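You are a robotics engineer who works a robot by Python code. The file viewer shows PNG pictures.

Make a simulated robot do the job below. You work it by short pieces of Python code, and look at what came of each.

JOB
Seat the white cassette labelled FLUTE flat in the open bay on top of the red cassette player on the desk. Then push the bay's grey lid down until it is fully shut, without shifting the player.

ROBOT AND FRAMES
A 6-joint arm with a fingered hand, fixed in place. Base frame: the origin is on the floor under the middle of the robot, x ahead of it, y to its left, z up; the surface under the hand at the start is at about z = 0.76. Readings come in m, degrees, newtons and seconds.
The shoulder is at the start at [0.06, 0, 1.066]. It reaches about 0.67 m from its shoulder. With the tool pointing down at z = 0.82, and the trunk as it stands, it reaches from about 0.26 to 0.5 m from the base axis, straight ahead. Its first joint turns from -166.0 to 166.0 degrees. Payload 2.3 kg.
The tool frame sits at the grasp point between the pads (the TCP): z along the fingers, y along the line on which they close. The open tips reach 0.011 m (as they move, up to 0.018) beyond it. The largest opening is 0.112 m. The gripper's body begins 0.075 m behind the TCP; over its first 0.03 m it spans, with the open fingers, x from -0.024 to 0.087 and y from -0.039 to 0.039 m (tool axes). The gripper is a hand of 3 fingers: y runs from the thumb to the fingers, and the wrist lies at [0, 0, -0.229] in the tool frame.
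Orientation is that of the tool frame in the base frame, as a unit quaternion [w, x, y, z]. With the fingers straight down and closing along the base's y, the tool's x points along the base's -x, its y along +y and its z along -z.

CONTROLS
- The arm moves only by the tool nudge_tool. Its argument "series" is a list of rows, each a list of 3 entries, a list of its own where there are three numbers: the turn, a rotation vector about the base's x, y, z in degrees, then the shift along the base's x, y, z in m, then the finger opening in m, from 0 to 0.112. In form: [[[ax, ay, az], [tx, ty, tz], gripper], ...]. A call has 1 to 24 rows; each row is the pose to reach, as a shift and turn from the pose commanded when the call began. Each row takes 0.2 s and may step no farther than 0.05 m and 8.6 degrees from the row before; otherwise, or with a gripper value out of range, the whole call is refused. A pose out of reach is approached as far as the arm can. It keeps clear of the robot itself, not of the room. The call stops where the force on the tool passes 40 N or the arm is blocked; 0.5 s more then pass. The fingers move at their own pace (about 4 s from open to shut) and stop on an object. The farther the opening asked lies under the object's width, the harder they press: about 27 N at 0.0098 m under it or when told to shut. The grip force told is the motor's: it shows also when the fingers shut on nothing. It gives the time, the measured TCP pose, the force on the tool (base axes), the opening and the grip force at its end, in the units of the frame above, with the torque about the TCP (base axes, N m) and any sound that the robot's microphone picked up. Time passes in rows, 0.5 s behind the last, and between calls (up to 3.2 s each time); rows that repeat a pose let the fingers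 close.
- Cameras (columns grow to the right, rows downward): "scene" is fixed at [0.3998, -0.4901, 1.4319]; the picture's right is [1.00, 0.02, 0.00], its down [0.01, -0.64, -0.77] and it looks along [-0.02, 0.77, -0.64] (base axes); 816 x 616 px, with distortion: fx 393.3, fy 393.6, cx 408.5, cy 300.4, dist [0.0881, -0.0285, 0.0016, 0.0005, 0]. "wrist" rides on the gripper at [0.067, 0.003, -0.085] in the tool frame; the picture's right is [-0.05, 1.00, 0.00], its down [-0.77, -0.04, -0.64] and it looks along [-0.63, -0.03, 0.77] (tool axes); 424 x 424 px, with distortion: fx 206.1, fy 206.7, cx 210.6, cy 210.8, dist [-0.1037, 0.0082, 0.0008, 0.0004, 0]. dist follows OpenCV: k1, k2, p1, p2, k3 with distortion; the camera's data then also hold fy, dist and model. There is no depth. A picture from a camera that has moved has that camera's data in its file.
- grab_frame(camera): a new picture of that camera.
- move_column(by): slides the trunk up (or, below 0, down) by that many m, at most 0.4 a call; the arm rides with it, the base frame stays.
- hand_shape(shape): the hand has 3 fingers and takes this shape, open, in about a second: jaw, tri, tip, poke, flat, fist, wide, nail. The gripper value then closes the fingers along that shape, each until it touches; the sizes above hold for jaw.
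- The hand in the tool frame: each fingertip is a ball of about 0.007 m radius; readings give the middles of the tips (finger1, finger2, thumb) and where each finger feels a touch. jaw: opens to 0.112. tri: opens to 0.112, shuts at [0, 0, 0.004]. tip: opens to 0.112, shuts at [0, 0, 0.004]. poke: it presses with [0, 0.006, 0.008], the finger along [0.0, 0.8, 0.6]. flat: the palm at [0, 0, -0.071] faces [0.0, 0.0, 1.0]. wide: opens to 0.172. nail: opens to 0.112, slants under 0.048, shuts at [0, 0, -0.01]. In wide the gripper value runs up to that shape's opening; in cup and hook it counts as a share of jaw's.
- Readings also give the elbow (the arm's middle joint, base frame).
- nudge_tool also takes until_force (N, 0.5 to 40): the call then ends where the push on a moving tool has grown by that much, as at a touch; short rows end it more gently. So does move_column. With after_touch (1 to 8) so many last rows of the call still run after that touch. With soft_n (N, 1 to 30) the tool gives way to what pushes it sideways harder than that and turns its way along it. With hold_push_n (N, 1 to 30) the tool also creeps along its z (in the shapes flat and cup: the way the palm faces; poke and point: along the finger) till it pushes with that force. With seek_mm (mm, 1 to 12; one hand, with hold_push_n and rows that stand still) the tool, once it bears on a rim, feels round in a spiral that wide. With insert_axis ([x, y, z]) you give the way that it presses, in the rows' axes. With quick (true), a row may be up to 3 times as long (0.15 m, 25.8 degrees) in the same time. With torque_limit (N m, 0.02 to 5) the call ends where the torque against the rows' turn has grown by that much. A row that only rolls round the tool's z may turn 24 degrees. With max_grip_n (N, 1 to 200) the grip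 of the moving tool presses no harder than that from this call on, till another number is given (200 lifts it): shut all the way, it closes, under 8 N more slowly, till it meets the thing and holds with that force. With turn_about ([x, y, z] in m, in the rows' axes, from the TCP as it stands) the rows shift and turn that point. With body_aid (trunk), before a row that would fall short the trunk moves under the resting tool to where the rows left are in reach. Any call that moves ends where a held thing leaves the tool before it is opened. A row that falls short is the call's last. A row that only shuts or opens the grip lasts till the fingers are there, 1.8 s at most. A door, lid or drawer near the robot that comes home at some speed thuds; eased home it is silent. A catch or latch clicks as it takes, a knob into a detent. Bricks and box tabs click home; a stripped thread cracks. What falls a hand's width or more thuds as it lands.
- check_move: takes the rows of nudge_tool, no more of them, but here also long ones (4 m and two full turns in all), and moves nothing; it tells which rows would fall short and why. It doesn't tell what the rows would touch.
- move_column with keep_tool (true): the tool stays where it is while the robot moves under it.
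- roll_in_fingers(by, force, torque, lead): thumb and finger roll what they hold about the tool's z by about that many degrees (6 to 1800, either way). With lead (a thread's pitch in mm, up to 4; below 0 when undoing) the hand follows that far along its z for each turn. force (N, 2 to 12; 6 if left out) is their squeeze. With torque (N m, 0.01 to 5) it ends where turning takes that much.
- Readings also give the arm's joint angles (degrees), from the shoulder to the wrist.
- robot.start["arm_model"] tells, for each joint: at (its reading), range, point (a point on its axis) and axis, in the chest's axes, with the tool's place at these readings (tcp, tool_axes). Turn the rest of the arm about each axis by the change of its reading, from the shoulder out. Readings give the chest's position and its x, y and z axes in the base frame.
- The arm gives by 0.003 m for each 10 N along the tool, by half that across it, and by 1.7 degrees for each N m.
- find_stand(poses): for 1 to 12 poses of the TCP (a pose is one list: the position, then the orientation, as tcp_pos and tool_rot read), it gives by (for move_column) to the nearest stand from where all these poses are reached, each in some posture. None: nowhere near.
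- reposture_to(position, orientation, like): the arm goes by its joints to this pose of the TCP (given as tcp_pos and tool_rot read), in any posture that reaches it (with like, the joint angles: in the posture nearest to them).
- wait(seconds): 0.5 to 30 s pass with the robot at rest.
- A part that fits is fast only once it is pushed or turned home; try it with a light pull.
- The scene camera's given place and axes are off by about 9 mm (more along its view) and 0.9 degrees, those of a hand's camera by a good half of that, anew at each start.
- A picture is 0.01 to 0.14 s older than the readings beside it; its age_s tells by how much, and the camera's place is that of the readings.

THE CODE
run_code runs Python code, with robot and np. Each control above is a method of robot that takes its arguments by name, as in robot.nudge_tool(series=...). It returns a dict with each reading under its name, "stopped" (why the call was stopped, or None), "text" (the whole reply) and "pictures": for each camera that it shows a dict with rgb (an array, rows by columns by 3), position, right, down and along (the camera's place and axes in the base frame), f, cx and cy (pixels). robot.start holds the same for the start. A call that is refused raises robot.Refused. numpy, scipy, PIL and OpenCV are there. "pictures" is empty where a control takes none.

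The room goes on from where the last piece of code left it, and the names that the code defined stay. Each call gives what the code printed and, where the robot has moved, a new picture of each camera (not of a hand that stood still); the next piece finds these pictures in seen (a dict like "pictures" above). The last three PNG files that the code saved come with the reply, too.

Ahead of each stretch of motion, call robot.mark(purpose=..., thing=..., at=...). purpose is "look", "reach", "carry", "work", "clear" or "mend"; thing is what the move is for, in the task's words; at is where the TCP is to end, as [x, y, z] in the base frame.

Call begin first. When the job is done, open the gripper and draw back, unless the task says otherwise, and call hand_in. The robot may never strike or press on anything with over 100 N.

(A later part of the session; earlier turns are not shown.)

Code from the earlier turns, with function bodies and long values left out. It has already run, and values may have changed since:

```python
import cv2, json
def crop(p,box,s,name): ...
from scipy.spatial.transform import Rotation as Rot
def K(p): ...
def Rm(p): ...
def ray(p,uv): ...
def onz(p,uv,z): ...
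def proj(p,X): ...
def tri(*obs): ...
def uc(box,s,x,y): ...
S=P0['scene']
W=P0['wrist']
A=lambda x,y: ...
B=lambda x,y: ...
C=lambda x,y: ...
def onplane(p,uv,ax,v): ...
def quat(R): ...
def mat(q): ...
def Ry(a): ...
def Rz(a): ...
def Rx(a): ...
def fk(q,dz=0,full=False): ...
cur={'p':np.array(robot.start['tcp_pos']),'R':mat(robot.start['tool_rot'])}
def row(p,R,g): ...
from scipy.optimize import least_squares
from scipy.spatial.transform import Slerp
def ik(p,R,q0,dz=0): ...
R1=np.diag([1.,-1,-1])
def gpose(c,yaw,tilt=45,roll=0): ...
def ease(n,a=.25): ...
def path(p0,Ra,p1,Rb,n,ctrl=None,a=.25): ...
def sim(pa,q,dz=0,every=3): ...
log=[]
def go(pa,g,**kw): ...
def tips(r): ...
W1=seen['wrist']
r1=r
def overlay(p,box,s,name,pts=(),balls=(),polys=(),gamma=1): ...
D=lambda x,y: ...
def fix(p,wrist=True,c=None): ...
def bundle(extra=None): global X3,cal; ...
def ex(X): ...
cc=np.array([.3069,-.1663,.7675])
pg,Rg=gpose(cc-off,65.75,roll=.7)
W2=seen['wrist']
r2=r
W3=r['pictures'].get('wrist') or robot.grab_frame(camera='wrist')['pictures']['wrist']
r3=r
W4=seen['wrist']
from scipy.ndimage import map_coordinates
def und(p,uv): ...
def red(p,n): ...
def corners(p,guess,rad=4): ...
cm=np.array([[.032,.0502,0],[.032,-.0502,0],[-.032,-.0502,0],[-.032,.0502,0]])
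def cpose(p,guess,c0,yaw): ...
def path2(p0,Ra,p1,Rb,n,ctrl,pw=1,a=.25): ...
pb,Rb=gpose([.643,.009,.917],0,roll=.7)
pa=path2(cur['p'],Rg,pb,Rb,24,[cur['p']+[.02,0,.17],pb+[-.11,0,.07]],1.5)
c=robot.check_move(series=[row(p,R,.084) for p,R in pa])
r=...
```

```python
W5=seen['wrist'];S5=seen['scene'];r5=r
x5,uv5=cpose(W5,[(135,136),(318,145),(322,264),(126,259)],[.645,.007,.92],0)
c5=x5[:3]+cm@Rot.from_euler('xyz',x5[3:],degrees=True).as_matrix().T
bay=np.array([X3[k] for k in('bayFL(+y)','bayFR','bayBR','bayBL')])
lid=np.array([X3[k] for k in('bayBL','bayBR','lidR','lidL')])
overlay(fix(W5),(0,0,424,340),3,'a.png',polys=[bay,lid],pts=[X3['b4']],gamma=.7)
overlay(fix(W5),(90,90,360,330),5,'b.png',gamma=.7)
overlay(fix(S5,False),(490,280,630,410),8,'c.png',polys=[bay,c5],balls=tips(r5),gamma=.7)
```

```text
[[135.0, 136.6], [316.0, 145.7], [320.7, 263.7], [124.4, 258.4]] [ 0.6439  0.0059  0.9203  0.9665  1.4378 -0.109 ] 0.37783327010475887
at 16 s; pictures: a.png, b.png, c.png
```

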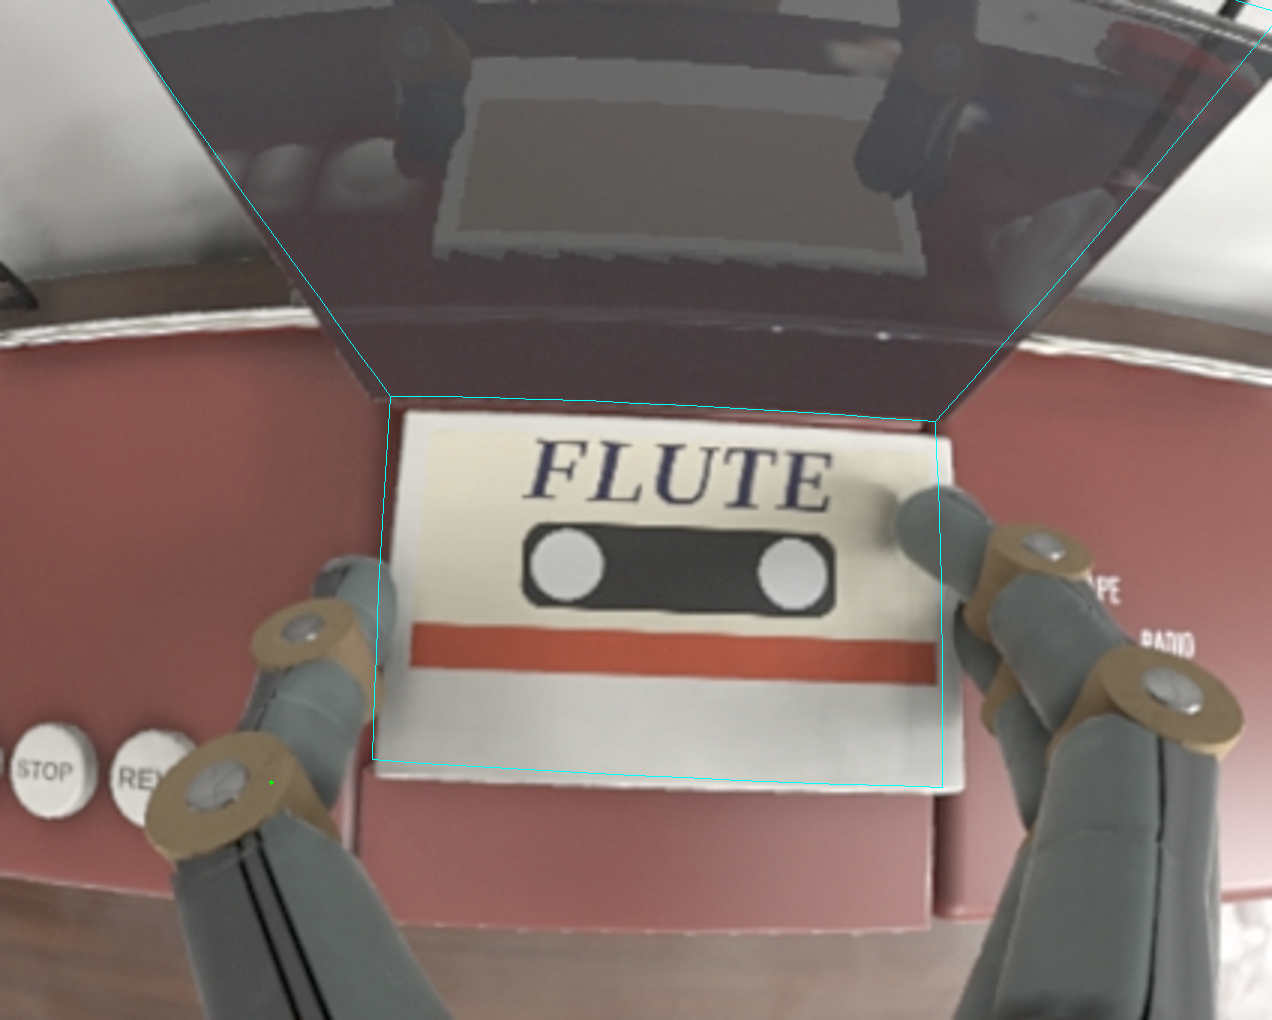

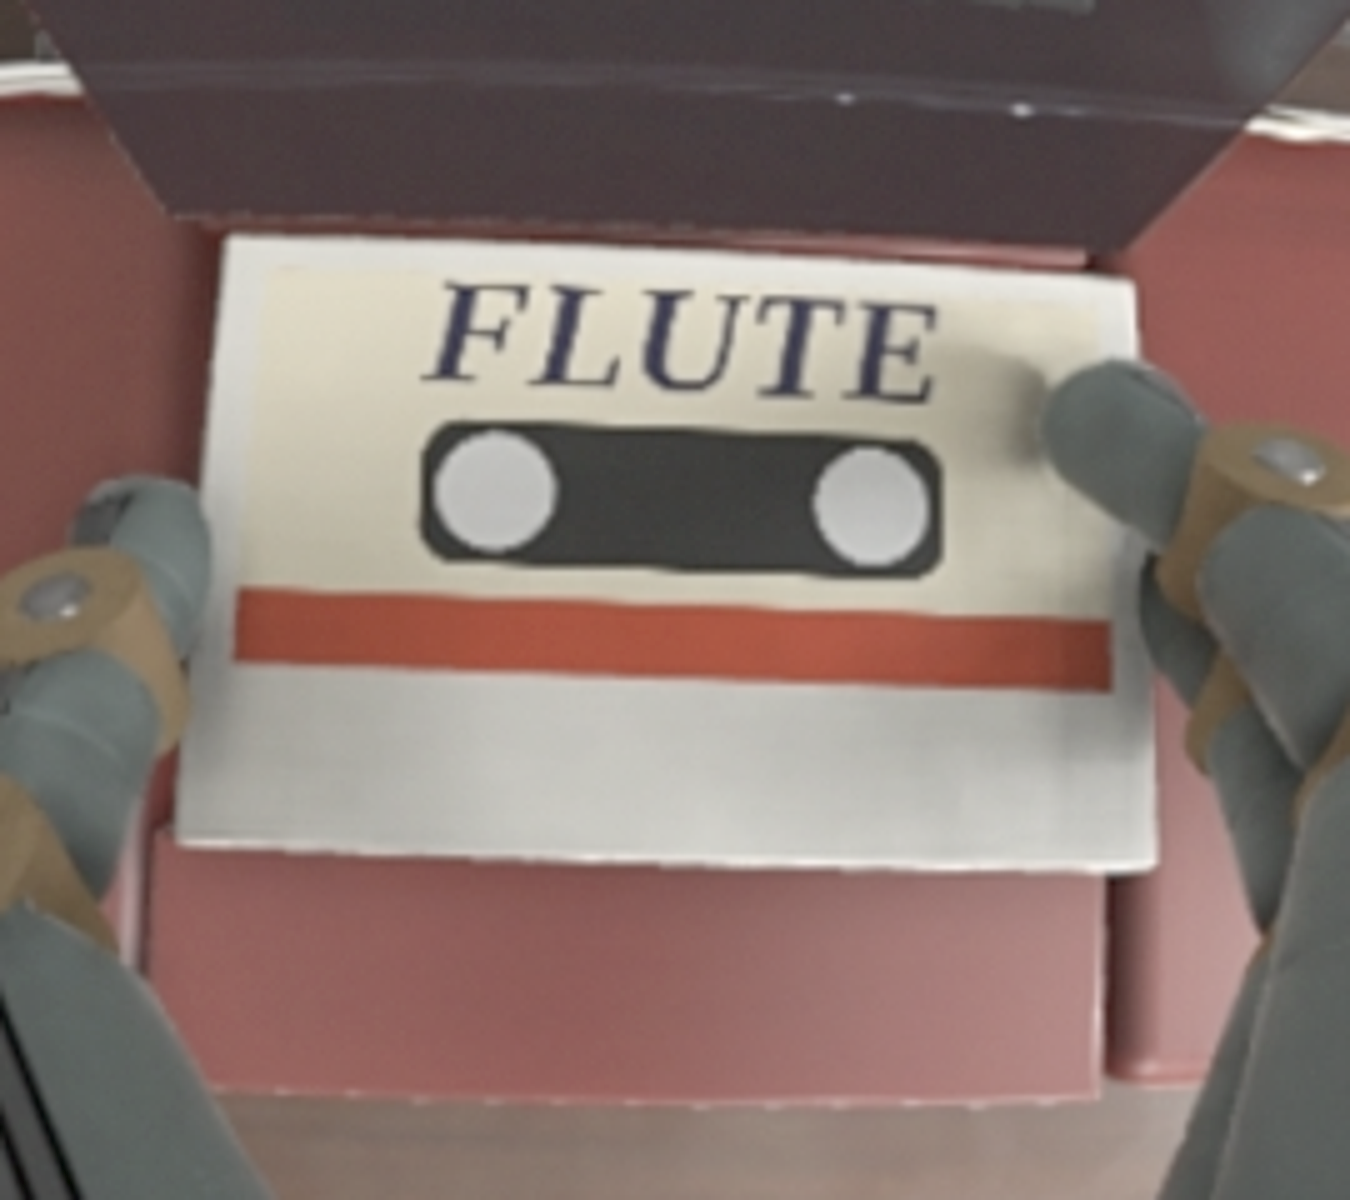

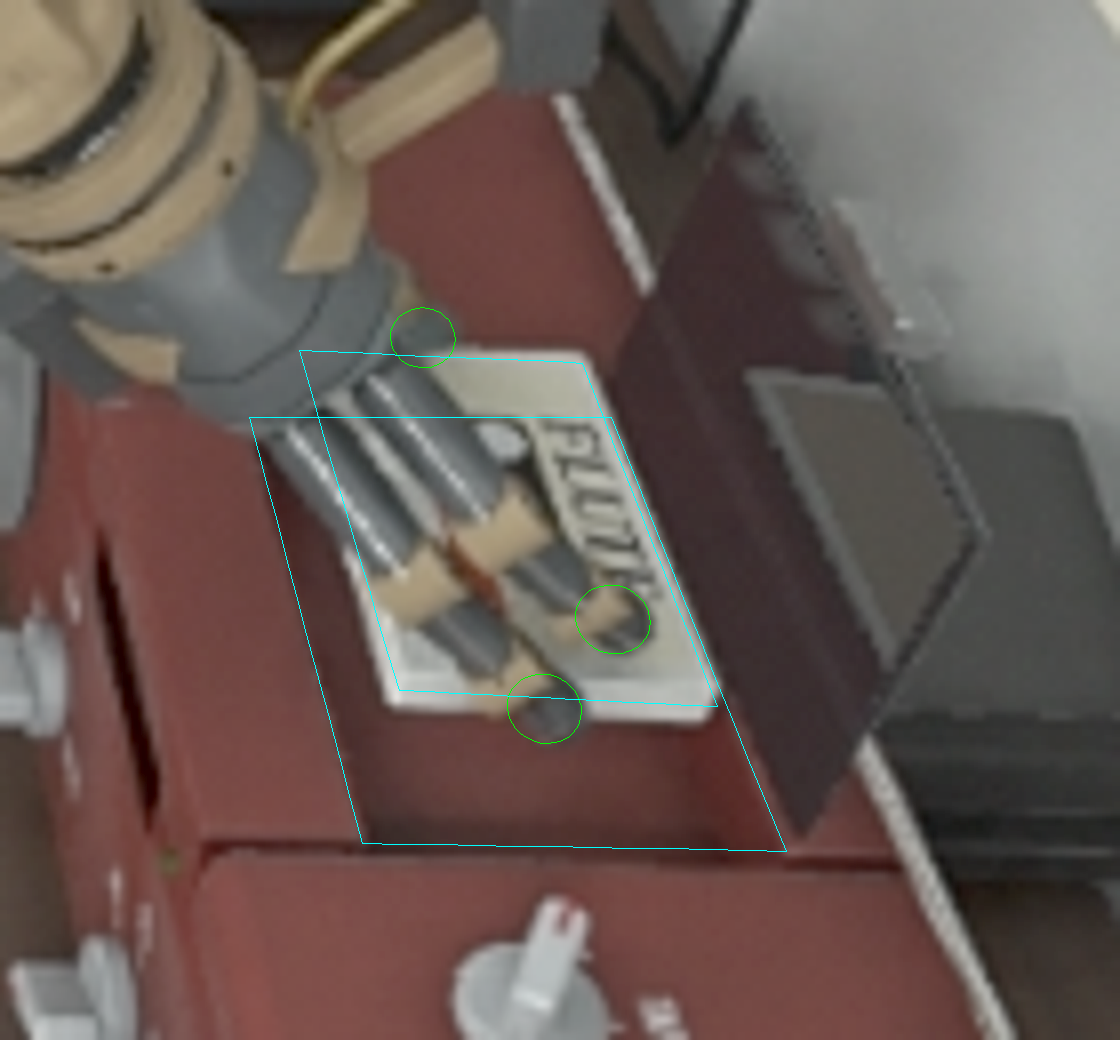

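```python
E=lambda x,y:uc((90,90),5,x,y);F=lambda x,y:uc((0,0),3,x,y);G=lambda x,y:uc((490,280),8,x,y)
w5=fix(W5);s0=fix(S,False);w0=fix(W)
for n,uv in dict(FL=E(155,828),BR=E(1087,268),blockFR=E(1100,1100),blockR=E(1105,890),blockL=E(146,970),hL=E(170,217),hR=E(1120,257),stop=F(45,770)).items(): print(n,onz(w5,uv,.885),onz(w5,uv,.888))
print('FL',tri((w5,E(155,828)),(s0,A(305,312))))
print('BR',tri((w5,E(1087,268)),(s0,G(780,858))))
print('blockFR',tri((w5,E(1100,1100)),(s0,G(200,840))))
print('hL',tri((w5,E(170,217)),(s0,A(530,290))))
print('hR',tri((w5,E(1120,257)),(s0,G(803,836))))
print('stop',tri((w5,F(45,770)),(s0,A(267,213))))
print('cas',tri((w5,uv5[1]),(s0,G(718,683))),tri((w5,uv5[0]),(s0,G(582,352))),c5)
overlay(w5,(300,0,424,124),8,'a.png',gamma=.7)
```

```text
FL [0.6085 0.0736 0.885 ] [0.6089 0.0723 0.888 ]
BR [ 0.6929 -0.056   0.885 ] [ 0.6914 -0.0545  0.888 ]
blockFR [ 0.5749 -0.0568  0.885 ] [ 0.576  -0.0552  0.888 ]
blockR [ 0.6037 -0.0568  0.885 ] [ 0.6042 -0.0553  0.888 ]
blockL [0.5894 0.074  0.885 ] [0.5902 0.0727 0.888 ]
hL [0.6955 0.0786 0.885 ] [0.694  0.0772 0.888 ]
hR [ 0.695  -0.0613  0.885 ] [ 0.6935 -0.0596  0.888 ]
stop [0.6025 0.1571 0.885 ] [0.603  0.1541 0.888 ]
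FL (array([0.6095, 0.0727, 0.8845]), [np.float64(0.0013715715305349413), np.float64(0.0013715715305347772)])
BR (array([ 0.6933, -0.056 ,  0.8852]), [np.float64(0.0004773251766693757), np.float64(0.00047732517666937657)])
blockFR (array([ 0.575 , -0.0566,  0.8853]), [np.float64(4.825981289701485e-05), np.float64(4.82598128970889e-05)])
hL (array([0.6911, 0.0732, 0.8972]), [np.float64(0.0013893895743821059), np.float64(0.0013893895743818296)])
hR (array([ 0.6933, -0.0573,  0.8935]), [np.float64(0.0022268005195615246), np.float64(0.002226800519561677)])
stop (array([0.6058, 0.1398, 0.8883]), [np.float64(0.009935735249918913), np.float64(0.00993573524991883)])
cas (array([ 0.6748, -0.0421,  0.9228]), [np.float64(0.0007423559425684121), np.float64(0.0007423559425683658)]) (array([0.6739, 0.0539, 0.9255]), [np.float64(0.00025765721634620566), np.float64(0.00025765721634617346)]) [[ 0.676   0.056   0.9203]
 [ 0.6757 -0.0444  0.9186]
 [ 0.6117 -0.0443  0.9202]
 [ 0.612   0.0561  0.9219]]
at 16 s; pictures: a.png
```

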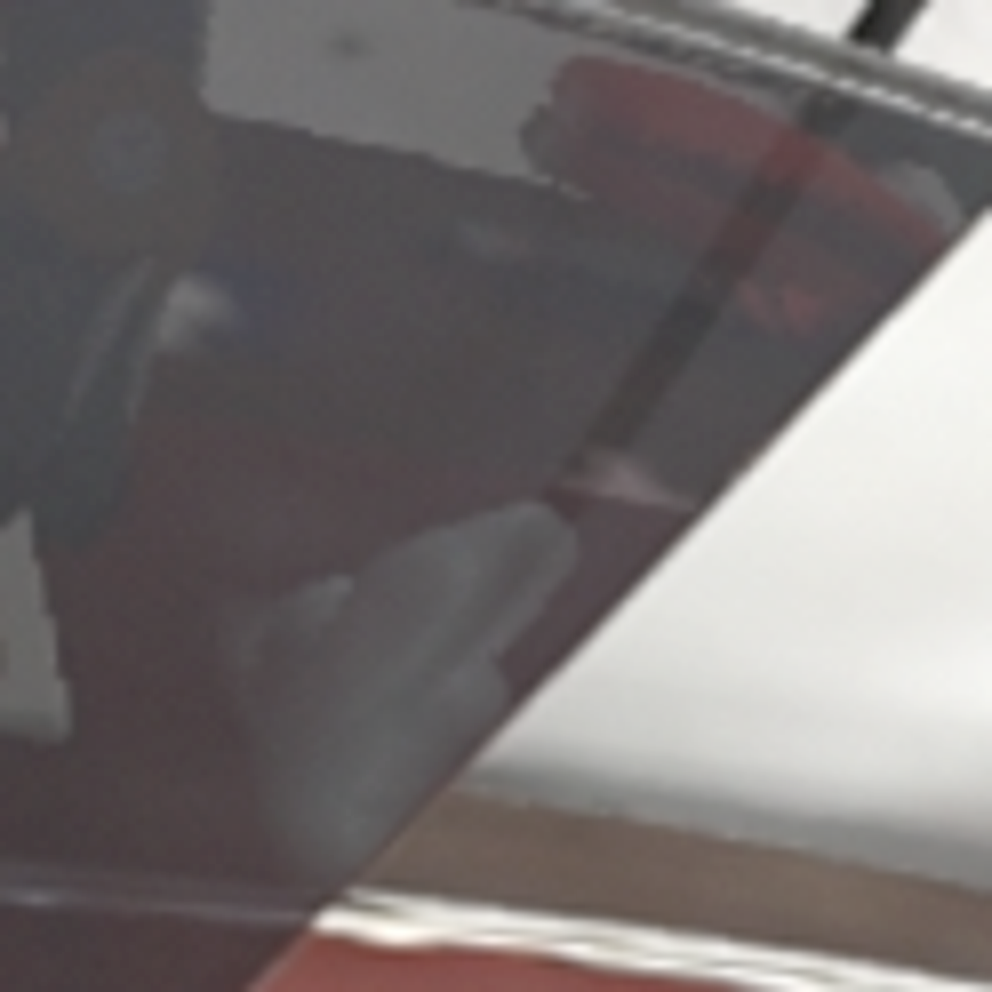

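```python
pe=cur['p']+[.0055,.0022,-.047];Re=Rx(-.6)@Rb
robot.mark(purpose='carry',thing='white cassette labelled FLUTE',at=list(map(float,pe)))
pm=pe+[0,0,.026]
pa=path(cur['p'],Rb,pm,Re,5,ctrl=[pm+[0,0,.012]],a=.01)+path(pm,Re,pe,Re,13,a=.01)
r=go(pa,.084,until_force=2)
```

```text
time_s: 20.9
tcp_pos: [0.65, 0.0101, 0.8777]
tool_rot: [0.018, 0.923, 0.037, 0.383]
force: [-0.4, -0.3, -0.2]
ft_torque: [0.04, -0.01, 0.01]
width: 0.0866
gripper_force: 6.9
shape: jaw
fingertips: [[0.0101, 0.043, 0.0052], [-0.0101, 0.0548, 0.0042], [0.0005, -0.0541, 0.0033]]
touch: [-, [-0.0093, 0.0505, 0.004], [0.0005, -0.049, 0.0019]]
joint angles: [-1.4, 71.2, 0.0, 46.6, -9.3, 19.7, 85.6]
elbow: [0.2847, 0.0104, 1.1088]
joints allow a turn about the tool's z of: [90.0, -260.0]
trunk travel left (down, up): [-0.421, 0.169]
chest position: [0.0013, 0.0004, 1.0667]
chest axes: [[1.0, 0.0, -0.0002], [0.0, 1.0, -0.0012], [0.0002, 0.0012, 1.0]]
aim [0.6476 0.0111 0.878 ] tips [[ 0.6631 -0.032   0.8838]
 [ 0.6489 -0.0454  0.871 ]
 [ 0.6497  0.064   0.8724]]
at 21 s; pictures: scene, wrist
```

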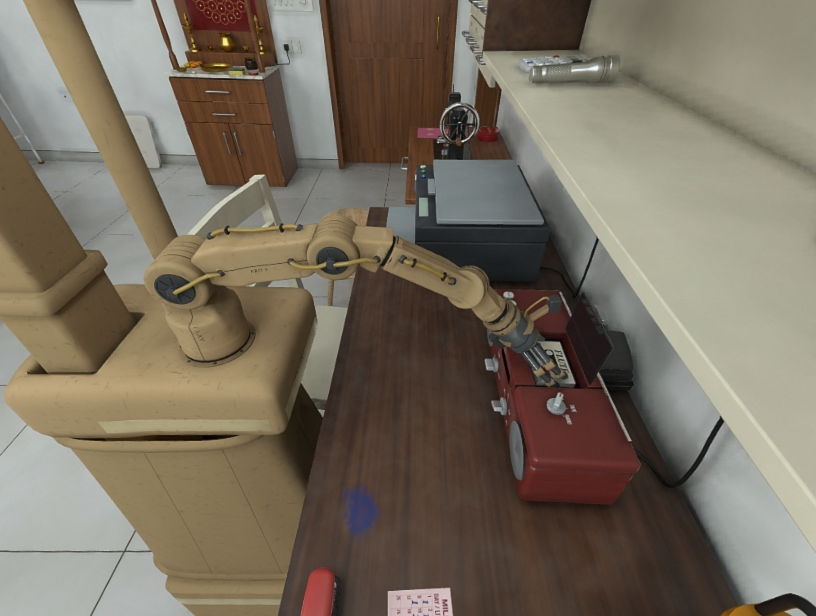

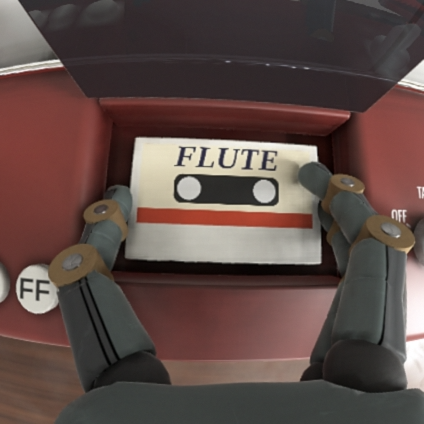

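```python
W6=seen['wrist'];S6=seen['scene'];r6=r
x6,uv6=cpose(W6,[(135,136),(318,145),(322,264),(126,259)],[.645,.007,.88],0)
rim=np.array([[.6085,.0737,.885],[.6085,-.0565,.885],[.693,-.0565,.885],[.693,.0737,.885]])
overlay(fix(W6),(60,70,400,320),4,'a.png',gamma=.55)
overlay(fix(W6),(60,70,400,320),4,'b.png',polys=[rim,rim-[0,0,.023]],gamma=.55)
```

```text
[[135.0, 136.8], [316.1, 145.6], [320.9, 263.8], [124.3, 258.2]] [ 0.6508  0.0073  0.8732  0.0735  1.6179 -0.2187] 0.3329164766101371
at 21 s; pictures: a.png, b.png
```

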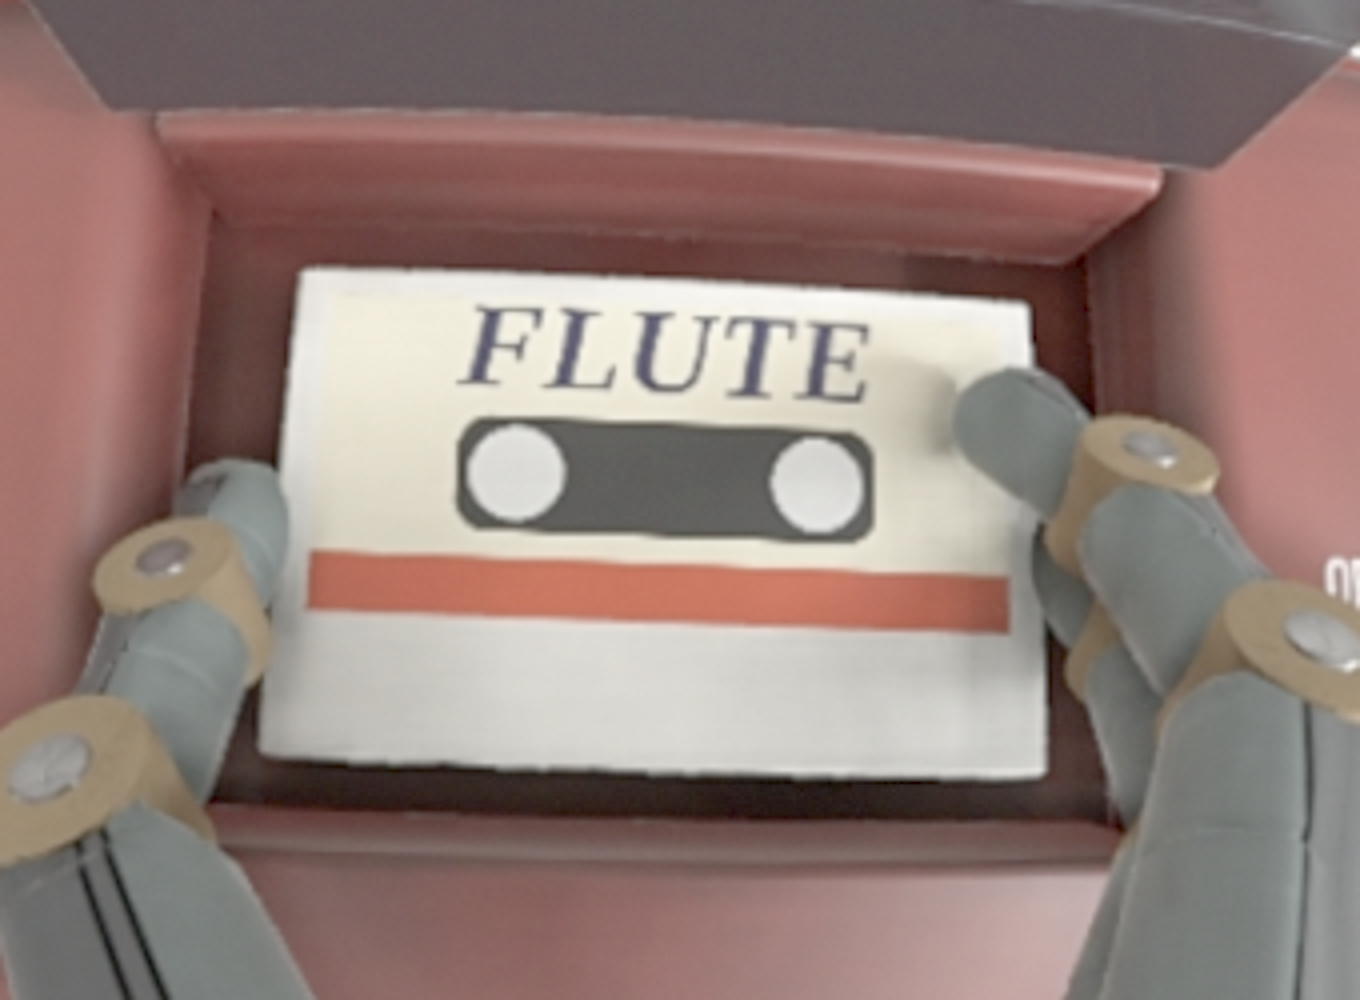

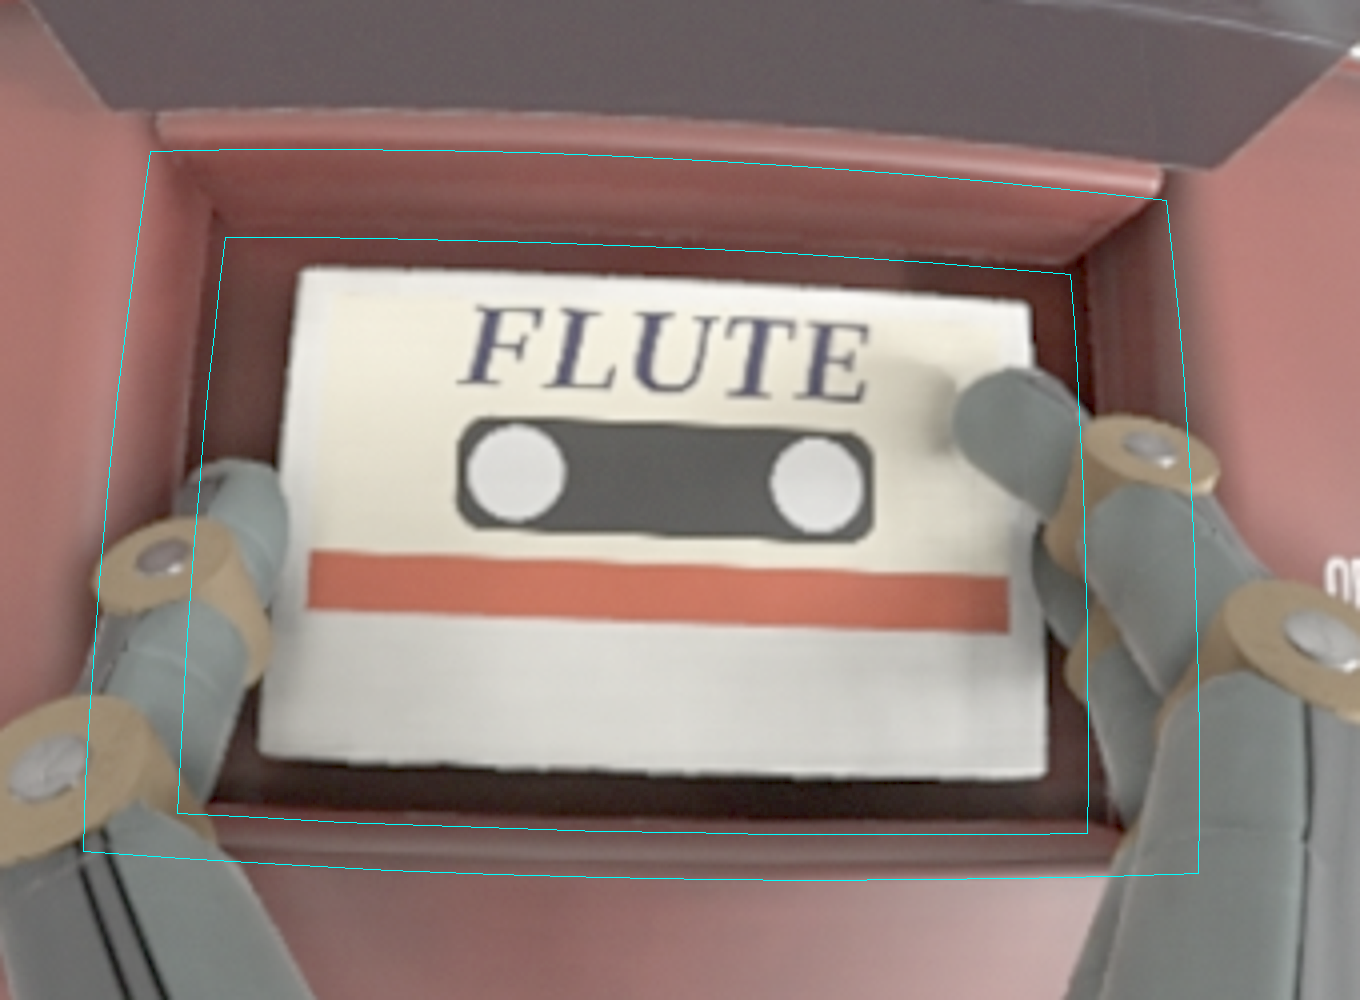

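```python
pe2=cur['p']+[0,0,-.005]
r=go(path(cur['p'],Re,pe2,Re,5,a=.01),.084,until_force=1.5)
```

```text
time_s: 22.5
tcp_pos: [0.6475, 0.0106, 0.8743]
tool_rot: [0.018, 0.923, 0.037, 0.384]
force: [-0.3, 0.1, -0.2]
ft_torque: [0.03, 0.04, 0.01]
width: 0.0866
gripper_force: 6.6
shape: jaw
fingertips: [[0.0101, 0.043, 0.0052], [-0.0101, 0.0548, 0.0042], [0.0005, -0.0541, 0.0033]]
touch: [-, [-0.0089, 0.0506, 0.0034], [-0.002, -0.0482, 0.0021]]
joint angles: [-1.4, 71.3, 0.0, 47.5, -9.0, 18.6, 85.9]
elbow: [0.2847, 0.0104, 1.1088]
joints allow a turn about the tool's z of: [90.0, -260.0]
trunk travel left (down, up): [-0.421, 0.169]
chest position: [0.0011, 0.0004, 1.0667]
chest axes: [[1.0, 0.0, 0.0], [0.0, 1.0, -0.0011], [0.0, 0.0011, 1.0]]
stopped in row 5: the force on the tool changed by as much as was asked; the commanded pose now lies on the row's line, as far along as the tool got
aim [0.6476 0.0111 0.873 ] tips [[ 0.6606 -0.0315  0.8804]
 [ 0.6464 -0.0449  0.8676]
 [ 0.6472  0.0645  0.869 ]]
at 22 s; pictures: scene, wrist
```

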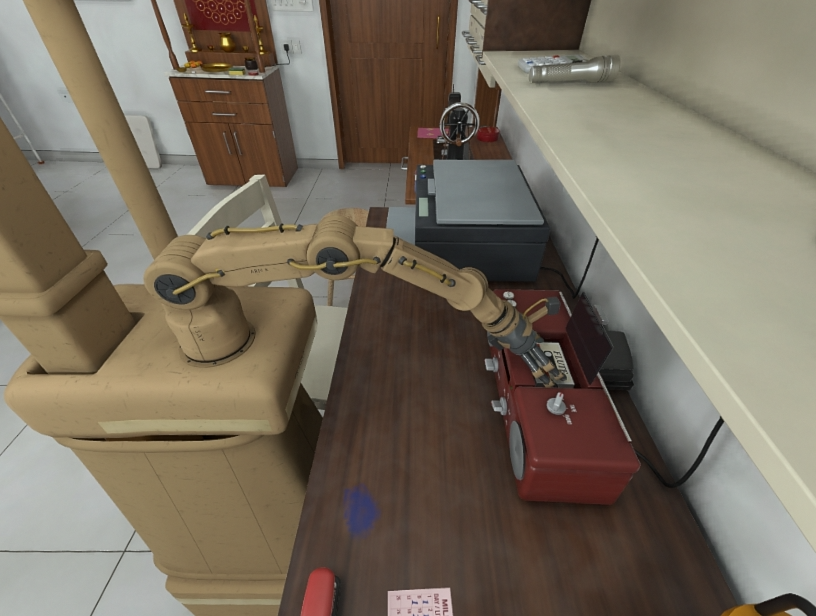

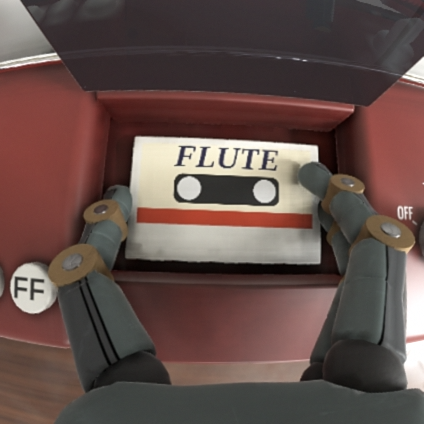

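```python
cur['p']=np.array([.6476,.0111,.8740]);cur['R']=Re
robot.mark(purpose='clear',thing='white cassette labelled FLUTE',at=[.64,.011,.93])
r=go([(cur['p'],Re),(cur['p']+[0,0,.0005],Re)],.101)
```

```text
time_s: 24.2
tcp_pos: [0.6479, 0.0106, 0.8747]
tool_rot: [0.018, 0.923, 0.037, 0.384]
force: [-1.5, -1.7, 1.5]
ft_torque: [0.08, 0.0, 0.03]
width: 0.104
gripper_force: 1.8
shape: jaw
fingertips: [[0.0104, 0.058, 0.0036], [-0.0094, 0.0584, 0.006], [0.0001, -0.0584, 0.004]]
touch: [-, [-0.013, 0.066, 0.0037], [0.0002, -0.0649, -0.0147]]
joint angles: [-1.4, 71.5, 0.0, 47.0, -8.9, 18.9, 85.5]
elbow: [0.2854, 0.006, 1.1093]
joints allow a turn about the tool's z of: [80.0, -260.0]
trunk travel left (down, up): [-0.421, 0.169]
chest position: [0.0008, 0.0003, 1.0667]
chest axes: [[1.0, 0.0, 0.0003], [0.0, 1.0, -0.001], [-0.0003, 0.001, 1.0]]
aim [0.6476 0.0111 0.8745] tips [[ 0.6609 -0.0464  0.8831]
 [ 0.6487 -0.0484  0.8674]
 [ 0.6476  0.0688  0.8684]]
at 24 s; pictures: scene, wrist
```

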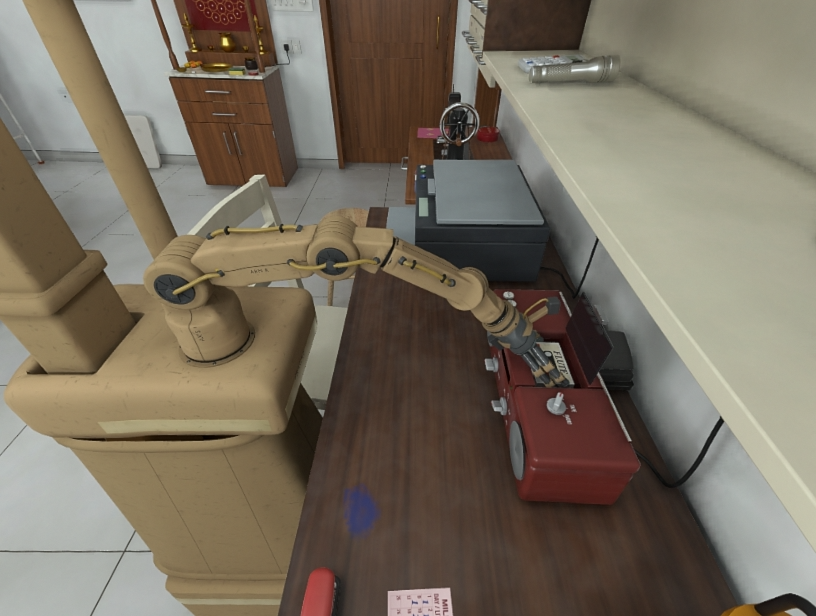

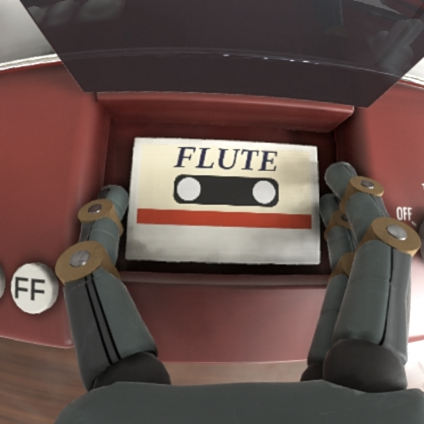

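```python
H=lambda x,y:uc((60,70),4,x,y);w6=fix(W6)
print('hL',tri((w5,E(170,217)),(w6,H(108,110)),(w0,C(700,1003))))
print('hR',tri((w5,E(1120,257)),(w6,H(1218,168)),(s0,G(803,836)),(w0,C(467,1008))))
print('tR',tri((w5,(430,18)),(s0,A(768,382)),(w0,C(479,1164))))
sh=np.array([.0615,0.0002])
def lp(x,z,tilt,roll,az=1.05):
    return np.array([x,sh[1]+(x-sh[0])*np.tan(np.radians(az)),z]),Rz(az)@Ry(-tilt)@R1@Rz(roll)
p_up=cur['p']+[-.002,0,.028]
pl,Rl=lp(.672,1.005,72,45)
pa=[(cur['p']+(p_up-cur['p'])*s,Re) for s in(.12,.35,.65,1)]
def seg(p0,Ra,p1,Rb,ss,ctrl):
    sl=Slerp([0,1],Rot.from_matrix([Ra,Rb]));return [((1-s)**2*p0+2*s*(1-s)*np.array(ctrl)+s*s*p1,sl(s).as_matrix()) for s in ss]
ss=ease(12,.2)
for s in ss:
    s=min(s,1);x=p_up[0]+(.672-p_up[0])*s*s;z=p_up[2]+(1.005-p_up[2])*s**.75
    pa.append(lp(x,z,45+27*s,5+40*s))
print(Rot.from_matrix(lp(.648,.9,45,0)[1].T@Re).as_rotvec(degrees=True))
q=sim(pa,r['joint angles'],every=1)
print(robot.check_move(series=[row(p,R,.101) for p,R in pa+[lp(.70,1.01,76,45),lp(.716,1.005,79,45),lp(.716,.98,80,45),lp(.68,.98,65,45),lp(.64,.96,50,30),lp(.615,.90,40,0)]])['text'])
```

```text
hL (array([0.6916, 0.0747, 0.8948]), [np.float64(0.0008605850071478216), np.float64(0.0010726021321748418), np.float64(0.0013592511205654904)])
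hR (array([ 0.6932, -0.0576,  0.8934]), [np.float64(0.0021117949201441646), np.float64(0.00021730892862107697), np.float64(0.0023757737395922345), np.float64(0.00040014587797107575)])
tR (array([ 0.7016, -0.0577,  0.9832]), [np.float64(0.0024078014426466886), np.float64(0.0023847495743269374), np.float64(0.00023387823868332915)])
[-0.9695 -0.0295 -4.0081]
0 [ -2.  70.   0.  48. -10.  19.  86.] 0.0 [0.6474 0.0111 0.8779] wrist [0.4854 0.012  1.0398]
1 [ -2.  69.   0.  49. -10.  19.  86.] 0.0 [0.6469 0.0111 0.8843] wrist [0.4849 0.012  1.0462]
2 [ -2.  68.   0.  50. -10.  20.  86.] 0.0 [0.6463 0.0111 0.8927] wrist [0.4843 0.012  1.0546]
3 [ -2.  66.   0.  51. -10.  21.  85.] 0.0 [0.6456 0.0111 0.9025] wrist [0.4836 0.012  1.0644]
4 [-1. 65.  0. 52. -5. 20. 91.] 0.0 [0.6456 0.0109 0.9083] wrist [0.4821 0.0079 1.0685]
5 [-1. 62.  0. 56. -5. 17. 94.] 0.0 [0.6458 0.0109 0.9188] wrist [0.4775 0.0078 1.074 ]
6 [ -1.  59.   0.  60.  -3.  12. 100.] 0.0 [0.6465 0.0109 0.932 ] wrist [0.4708 0.0077 1.0788]
7 [ -1.  57.   0.  64.  -2.   7. 106.] 0.0 [0.6479 0.0109 0.9433] wrist [0.4652 0.0076 1.0814]
8 [ -1.  56.   0.  67.  -3.   2. 112.] 0.0 [0.6498 0.011  0.9537] wrist [0.4606 0.0075 1.0827]
9 [ -1.  55.   0.  69.   2.  -2. 114.] 0.0 [0.6522 0.011  0.9634] wrist [0.457  0.0074 1.0831]
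10 [ -1.  54.   0.  70.   2.  -6. 120.] 0.0 [0.6552 0.0111 0.9727] wrist [0.4544 0.0074 1.0827]
11 [ -1.  54.   0.  71.   3. -10. 125.] 0.0 [0.6588 0.0111 0.9815] wrist [0.4529 0.0074 1.0816]
12 [ -1.  54.   0.  71.   4. -14. 131.] 0.0 [0.6629 0.0112 0.99  ] wrist [0.4524 0.0074 1.08  ]
13 [ -1.  54.   0.  71.   5. -18. 136.] 0.0 [0.6676 0.0113 0.9983] wrist [0.4529 0.0074 1.0779]
14 [ -1.  55.   0.  71.   5. -20. 139.] 0.0 [0.6709 0.0114 1.0033] wrist [0.4538 0.0074 1.0763]
15 [ -1.  55.   0.  70.   5. -20. 140.] 0.0 [0.672  0.0114 1.005 ] wrist [0.4542 0.0074 1.0758]
every row is in reach
fingertips at the last pose, as now bent (base frame): [[0.627, -0.047, 0.904], [0.613, -0.049, 0.889], [0.618, 0.068, 0.897]]
at 24 s; pictures: scene, wrist
```

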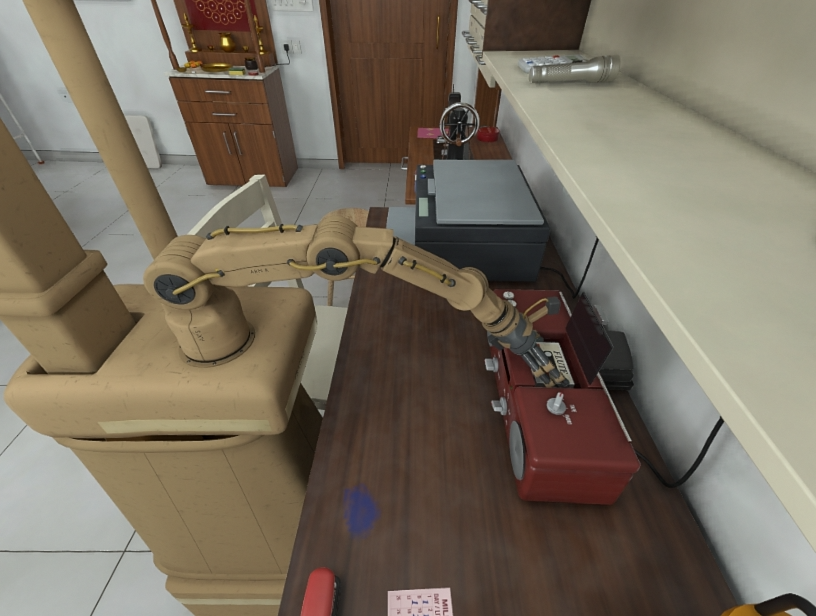

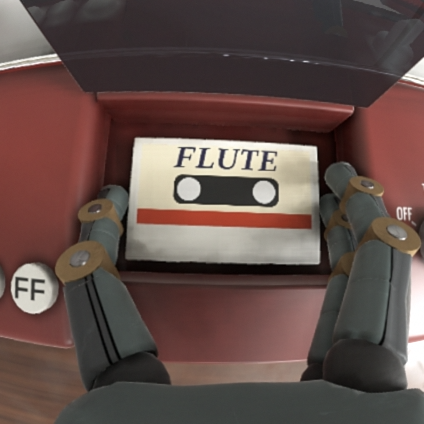

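```python
pa=[(cur['p']+(p_up-cur['p'])*s,Re) for s in(.1,.3,.6,1)]
for s in ease(12,.2):
    s=min(s,1);x=p_up[0]+(.668-p_up[0])*s*s;z=p_up[2]+(1.005-p_up[2])*s**.65
    pa.append(lp(x,z,45+27*s,-4+49*s))
robot.mark(purpose='reach',thing="the bay's grey lid",at=[.668,.011,1.005])
r=go(pa,.101)
if not r['stopped']:
    r=robot.hand_shape(shape='poke');print(r['text']);print(tips(r))
```

```text
time_s: 27.7
tcp_pos: [0.6693, 0.0131, 1.006]
tool_rot: [-0.228, 0.75, -0.305, 0.541]
force: [-0.5, 0.2, 0.4]
ft_torque: [0.02, -0.03, -0.01]
width: 0.1021
gripper_force: 0.1
shape: jaw
fingertips: [[0.0098, 0.0582, 0.0049], [-0.0105, 0.0565, 0.0048], [-0.001, -0.0593, 0.0038]]
joint angles: [-1.2, 54.3, 0.0, 71.4, 6.3, -20.3, 139.2]
elbow: [0.2617, 0.0026, 1.1737]
joints allow a turn about the tool's z of: [30.0, -310.0]
trunk travel left (down, up): [-0.421, 0.169]
chest position: [0.0011, 0.0004, 1.0667]
chest axes: [[1.0, 0.0, 0.0], [0.0, 1.0, -0.0011], [0.0, 0.0011, 1.0]]
aim [0.668  0.0113 1.005 ] tips [[ 0.6639 -0.0351  0.972 ]
 [ 0.6596 -0.0196  0.9595]
 [ 0.6852  0.056   1.044 ]]
time_s: 29.3
tcp_pos: [0.6693, 0.0131, 1.0059]
tool_rot: [-0.228, 0.75, -0.303, 0.541]
force: [0.3, 0.2, -0.2]
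ft_torque: [0.01, 0.03, 0.0]
width: 0.0
gripper_force: 0.0
shape: poke
fingertips: [[0.0098, 0.0116, -0.0154], [-0.0092, 0.0108, -0.0161], [0.0007, 0.0219, -0.0114]]
joint angles: [-1.2, 54.3, 0.0, 71.4, 6.3, -20.3, 139.1]
elbow: [0.2617, 0.0026, 1.1737]
trunk travel left (down, up): [-0.421, 0.169]
chest position: [0.0011, 0.0004, 1.0667]
chest axes: [[1.0, 0.0, 0.0], [0.0, 1.0, -0.0012], [0.0, 0.0012, 1.0]]
[[ 0.6545 -0.0023  1.0095]
 [ 0.6496  0.0116  0.9974]
 [ 0.6541 -0.0031  0.9952]]
at 29 s; pictures: scene, wrist
```

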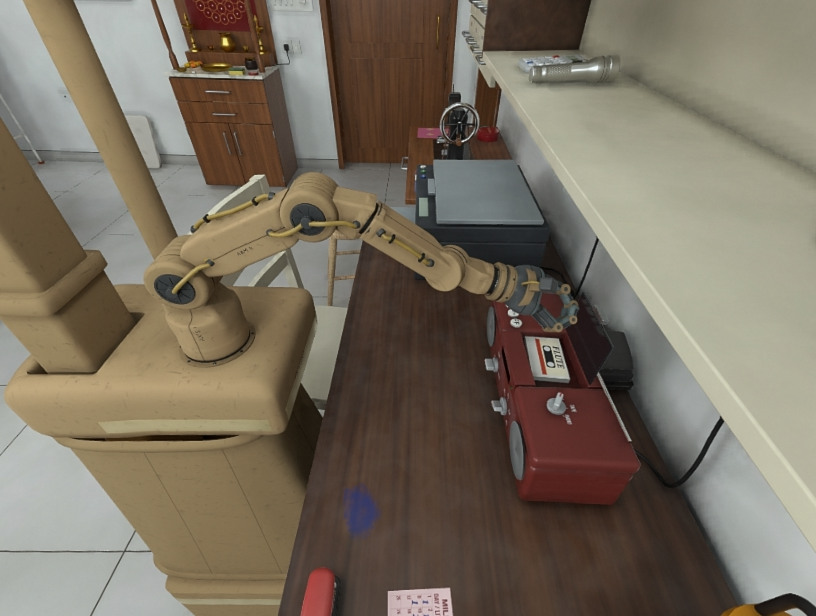

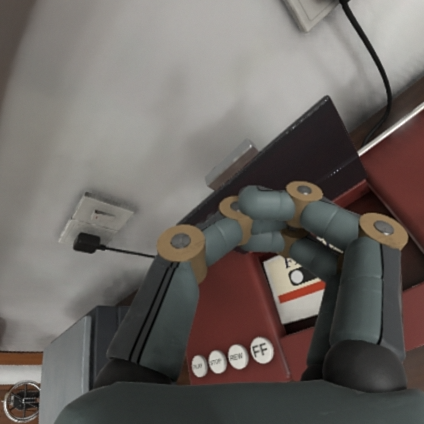

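```python
g=robot.grab_frame(camera='wrist');print(g['text']);W7=g['pictures']['wrist']
S7=robot.grab_frame(camera='scene')['pictures']['scene'];r7=r
print(robot.check_move(series=[row(cur['p'],cur['R'],.112)])['text'])
overlay(fix(W7),(100,70,424,370),4,'a.png',balls=tips(r7),polys=[lid],gamma=.7)
overlay(fix(S7,False),(490,255,630,395),8,'b.png',balls=tips(r7),gamma=.7)
```

```text
taken
every row is in reach
fingertips at the last pose, as now bent (base frame): [[0.654, -0.005, 1.009], [0.649, 0.01, 0.996], [0.653, -0.005, 0.994]]
at 29 s; pictures: scene, wrist, a.png, b.png
```

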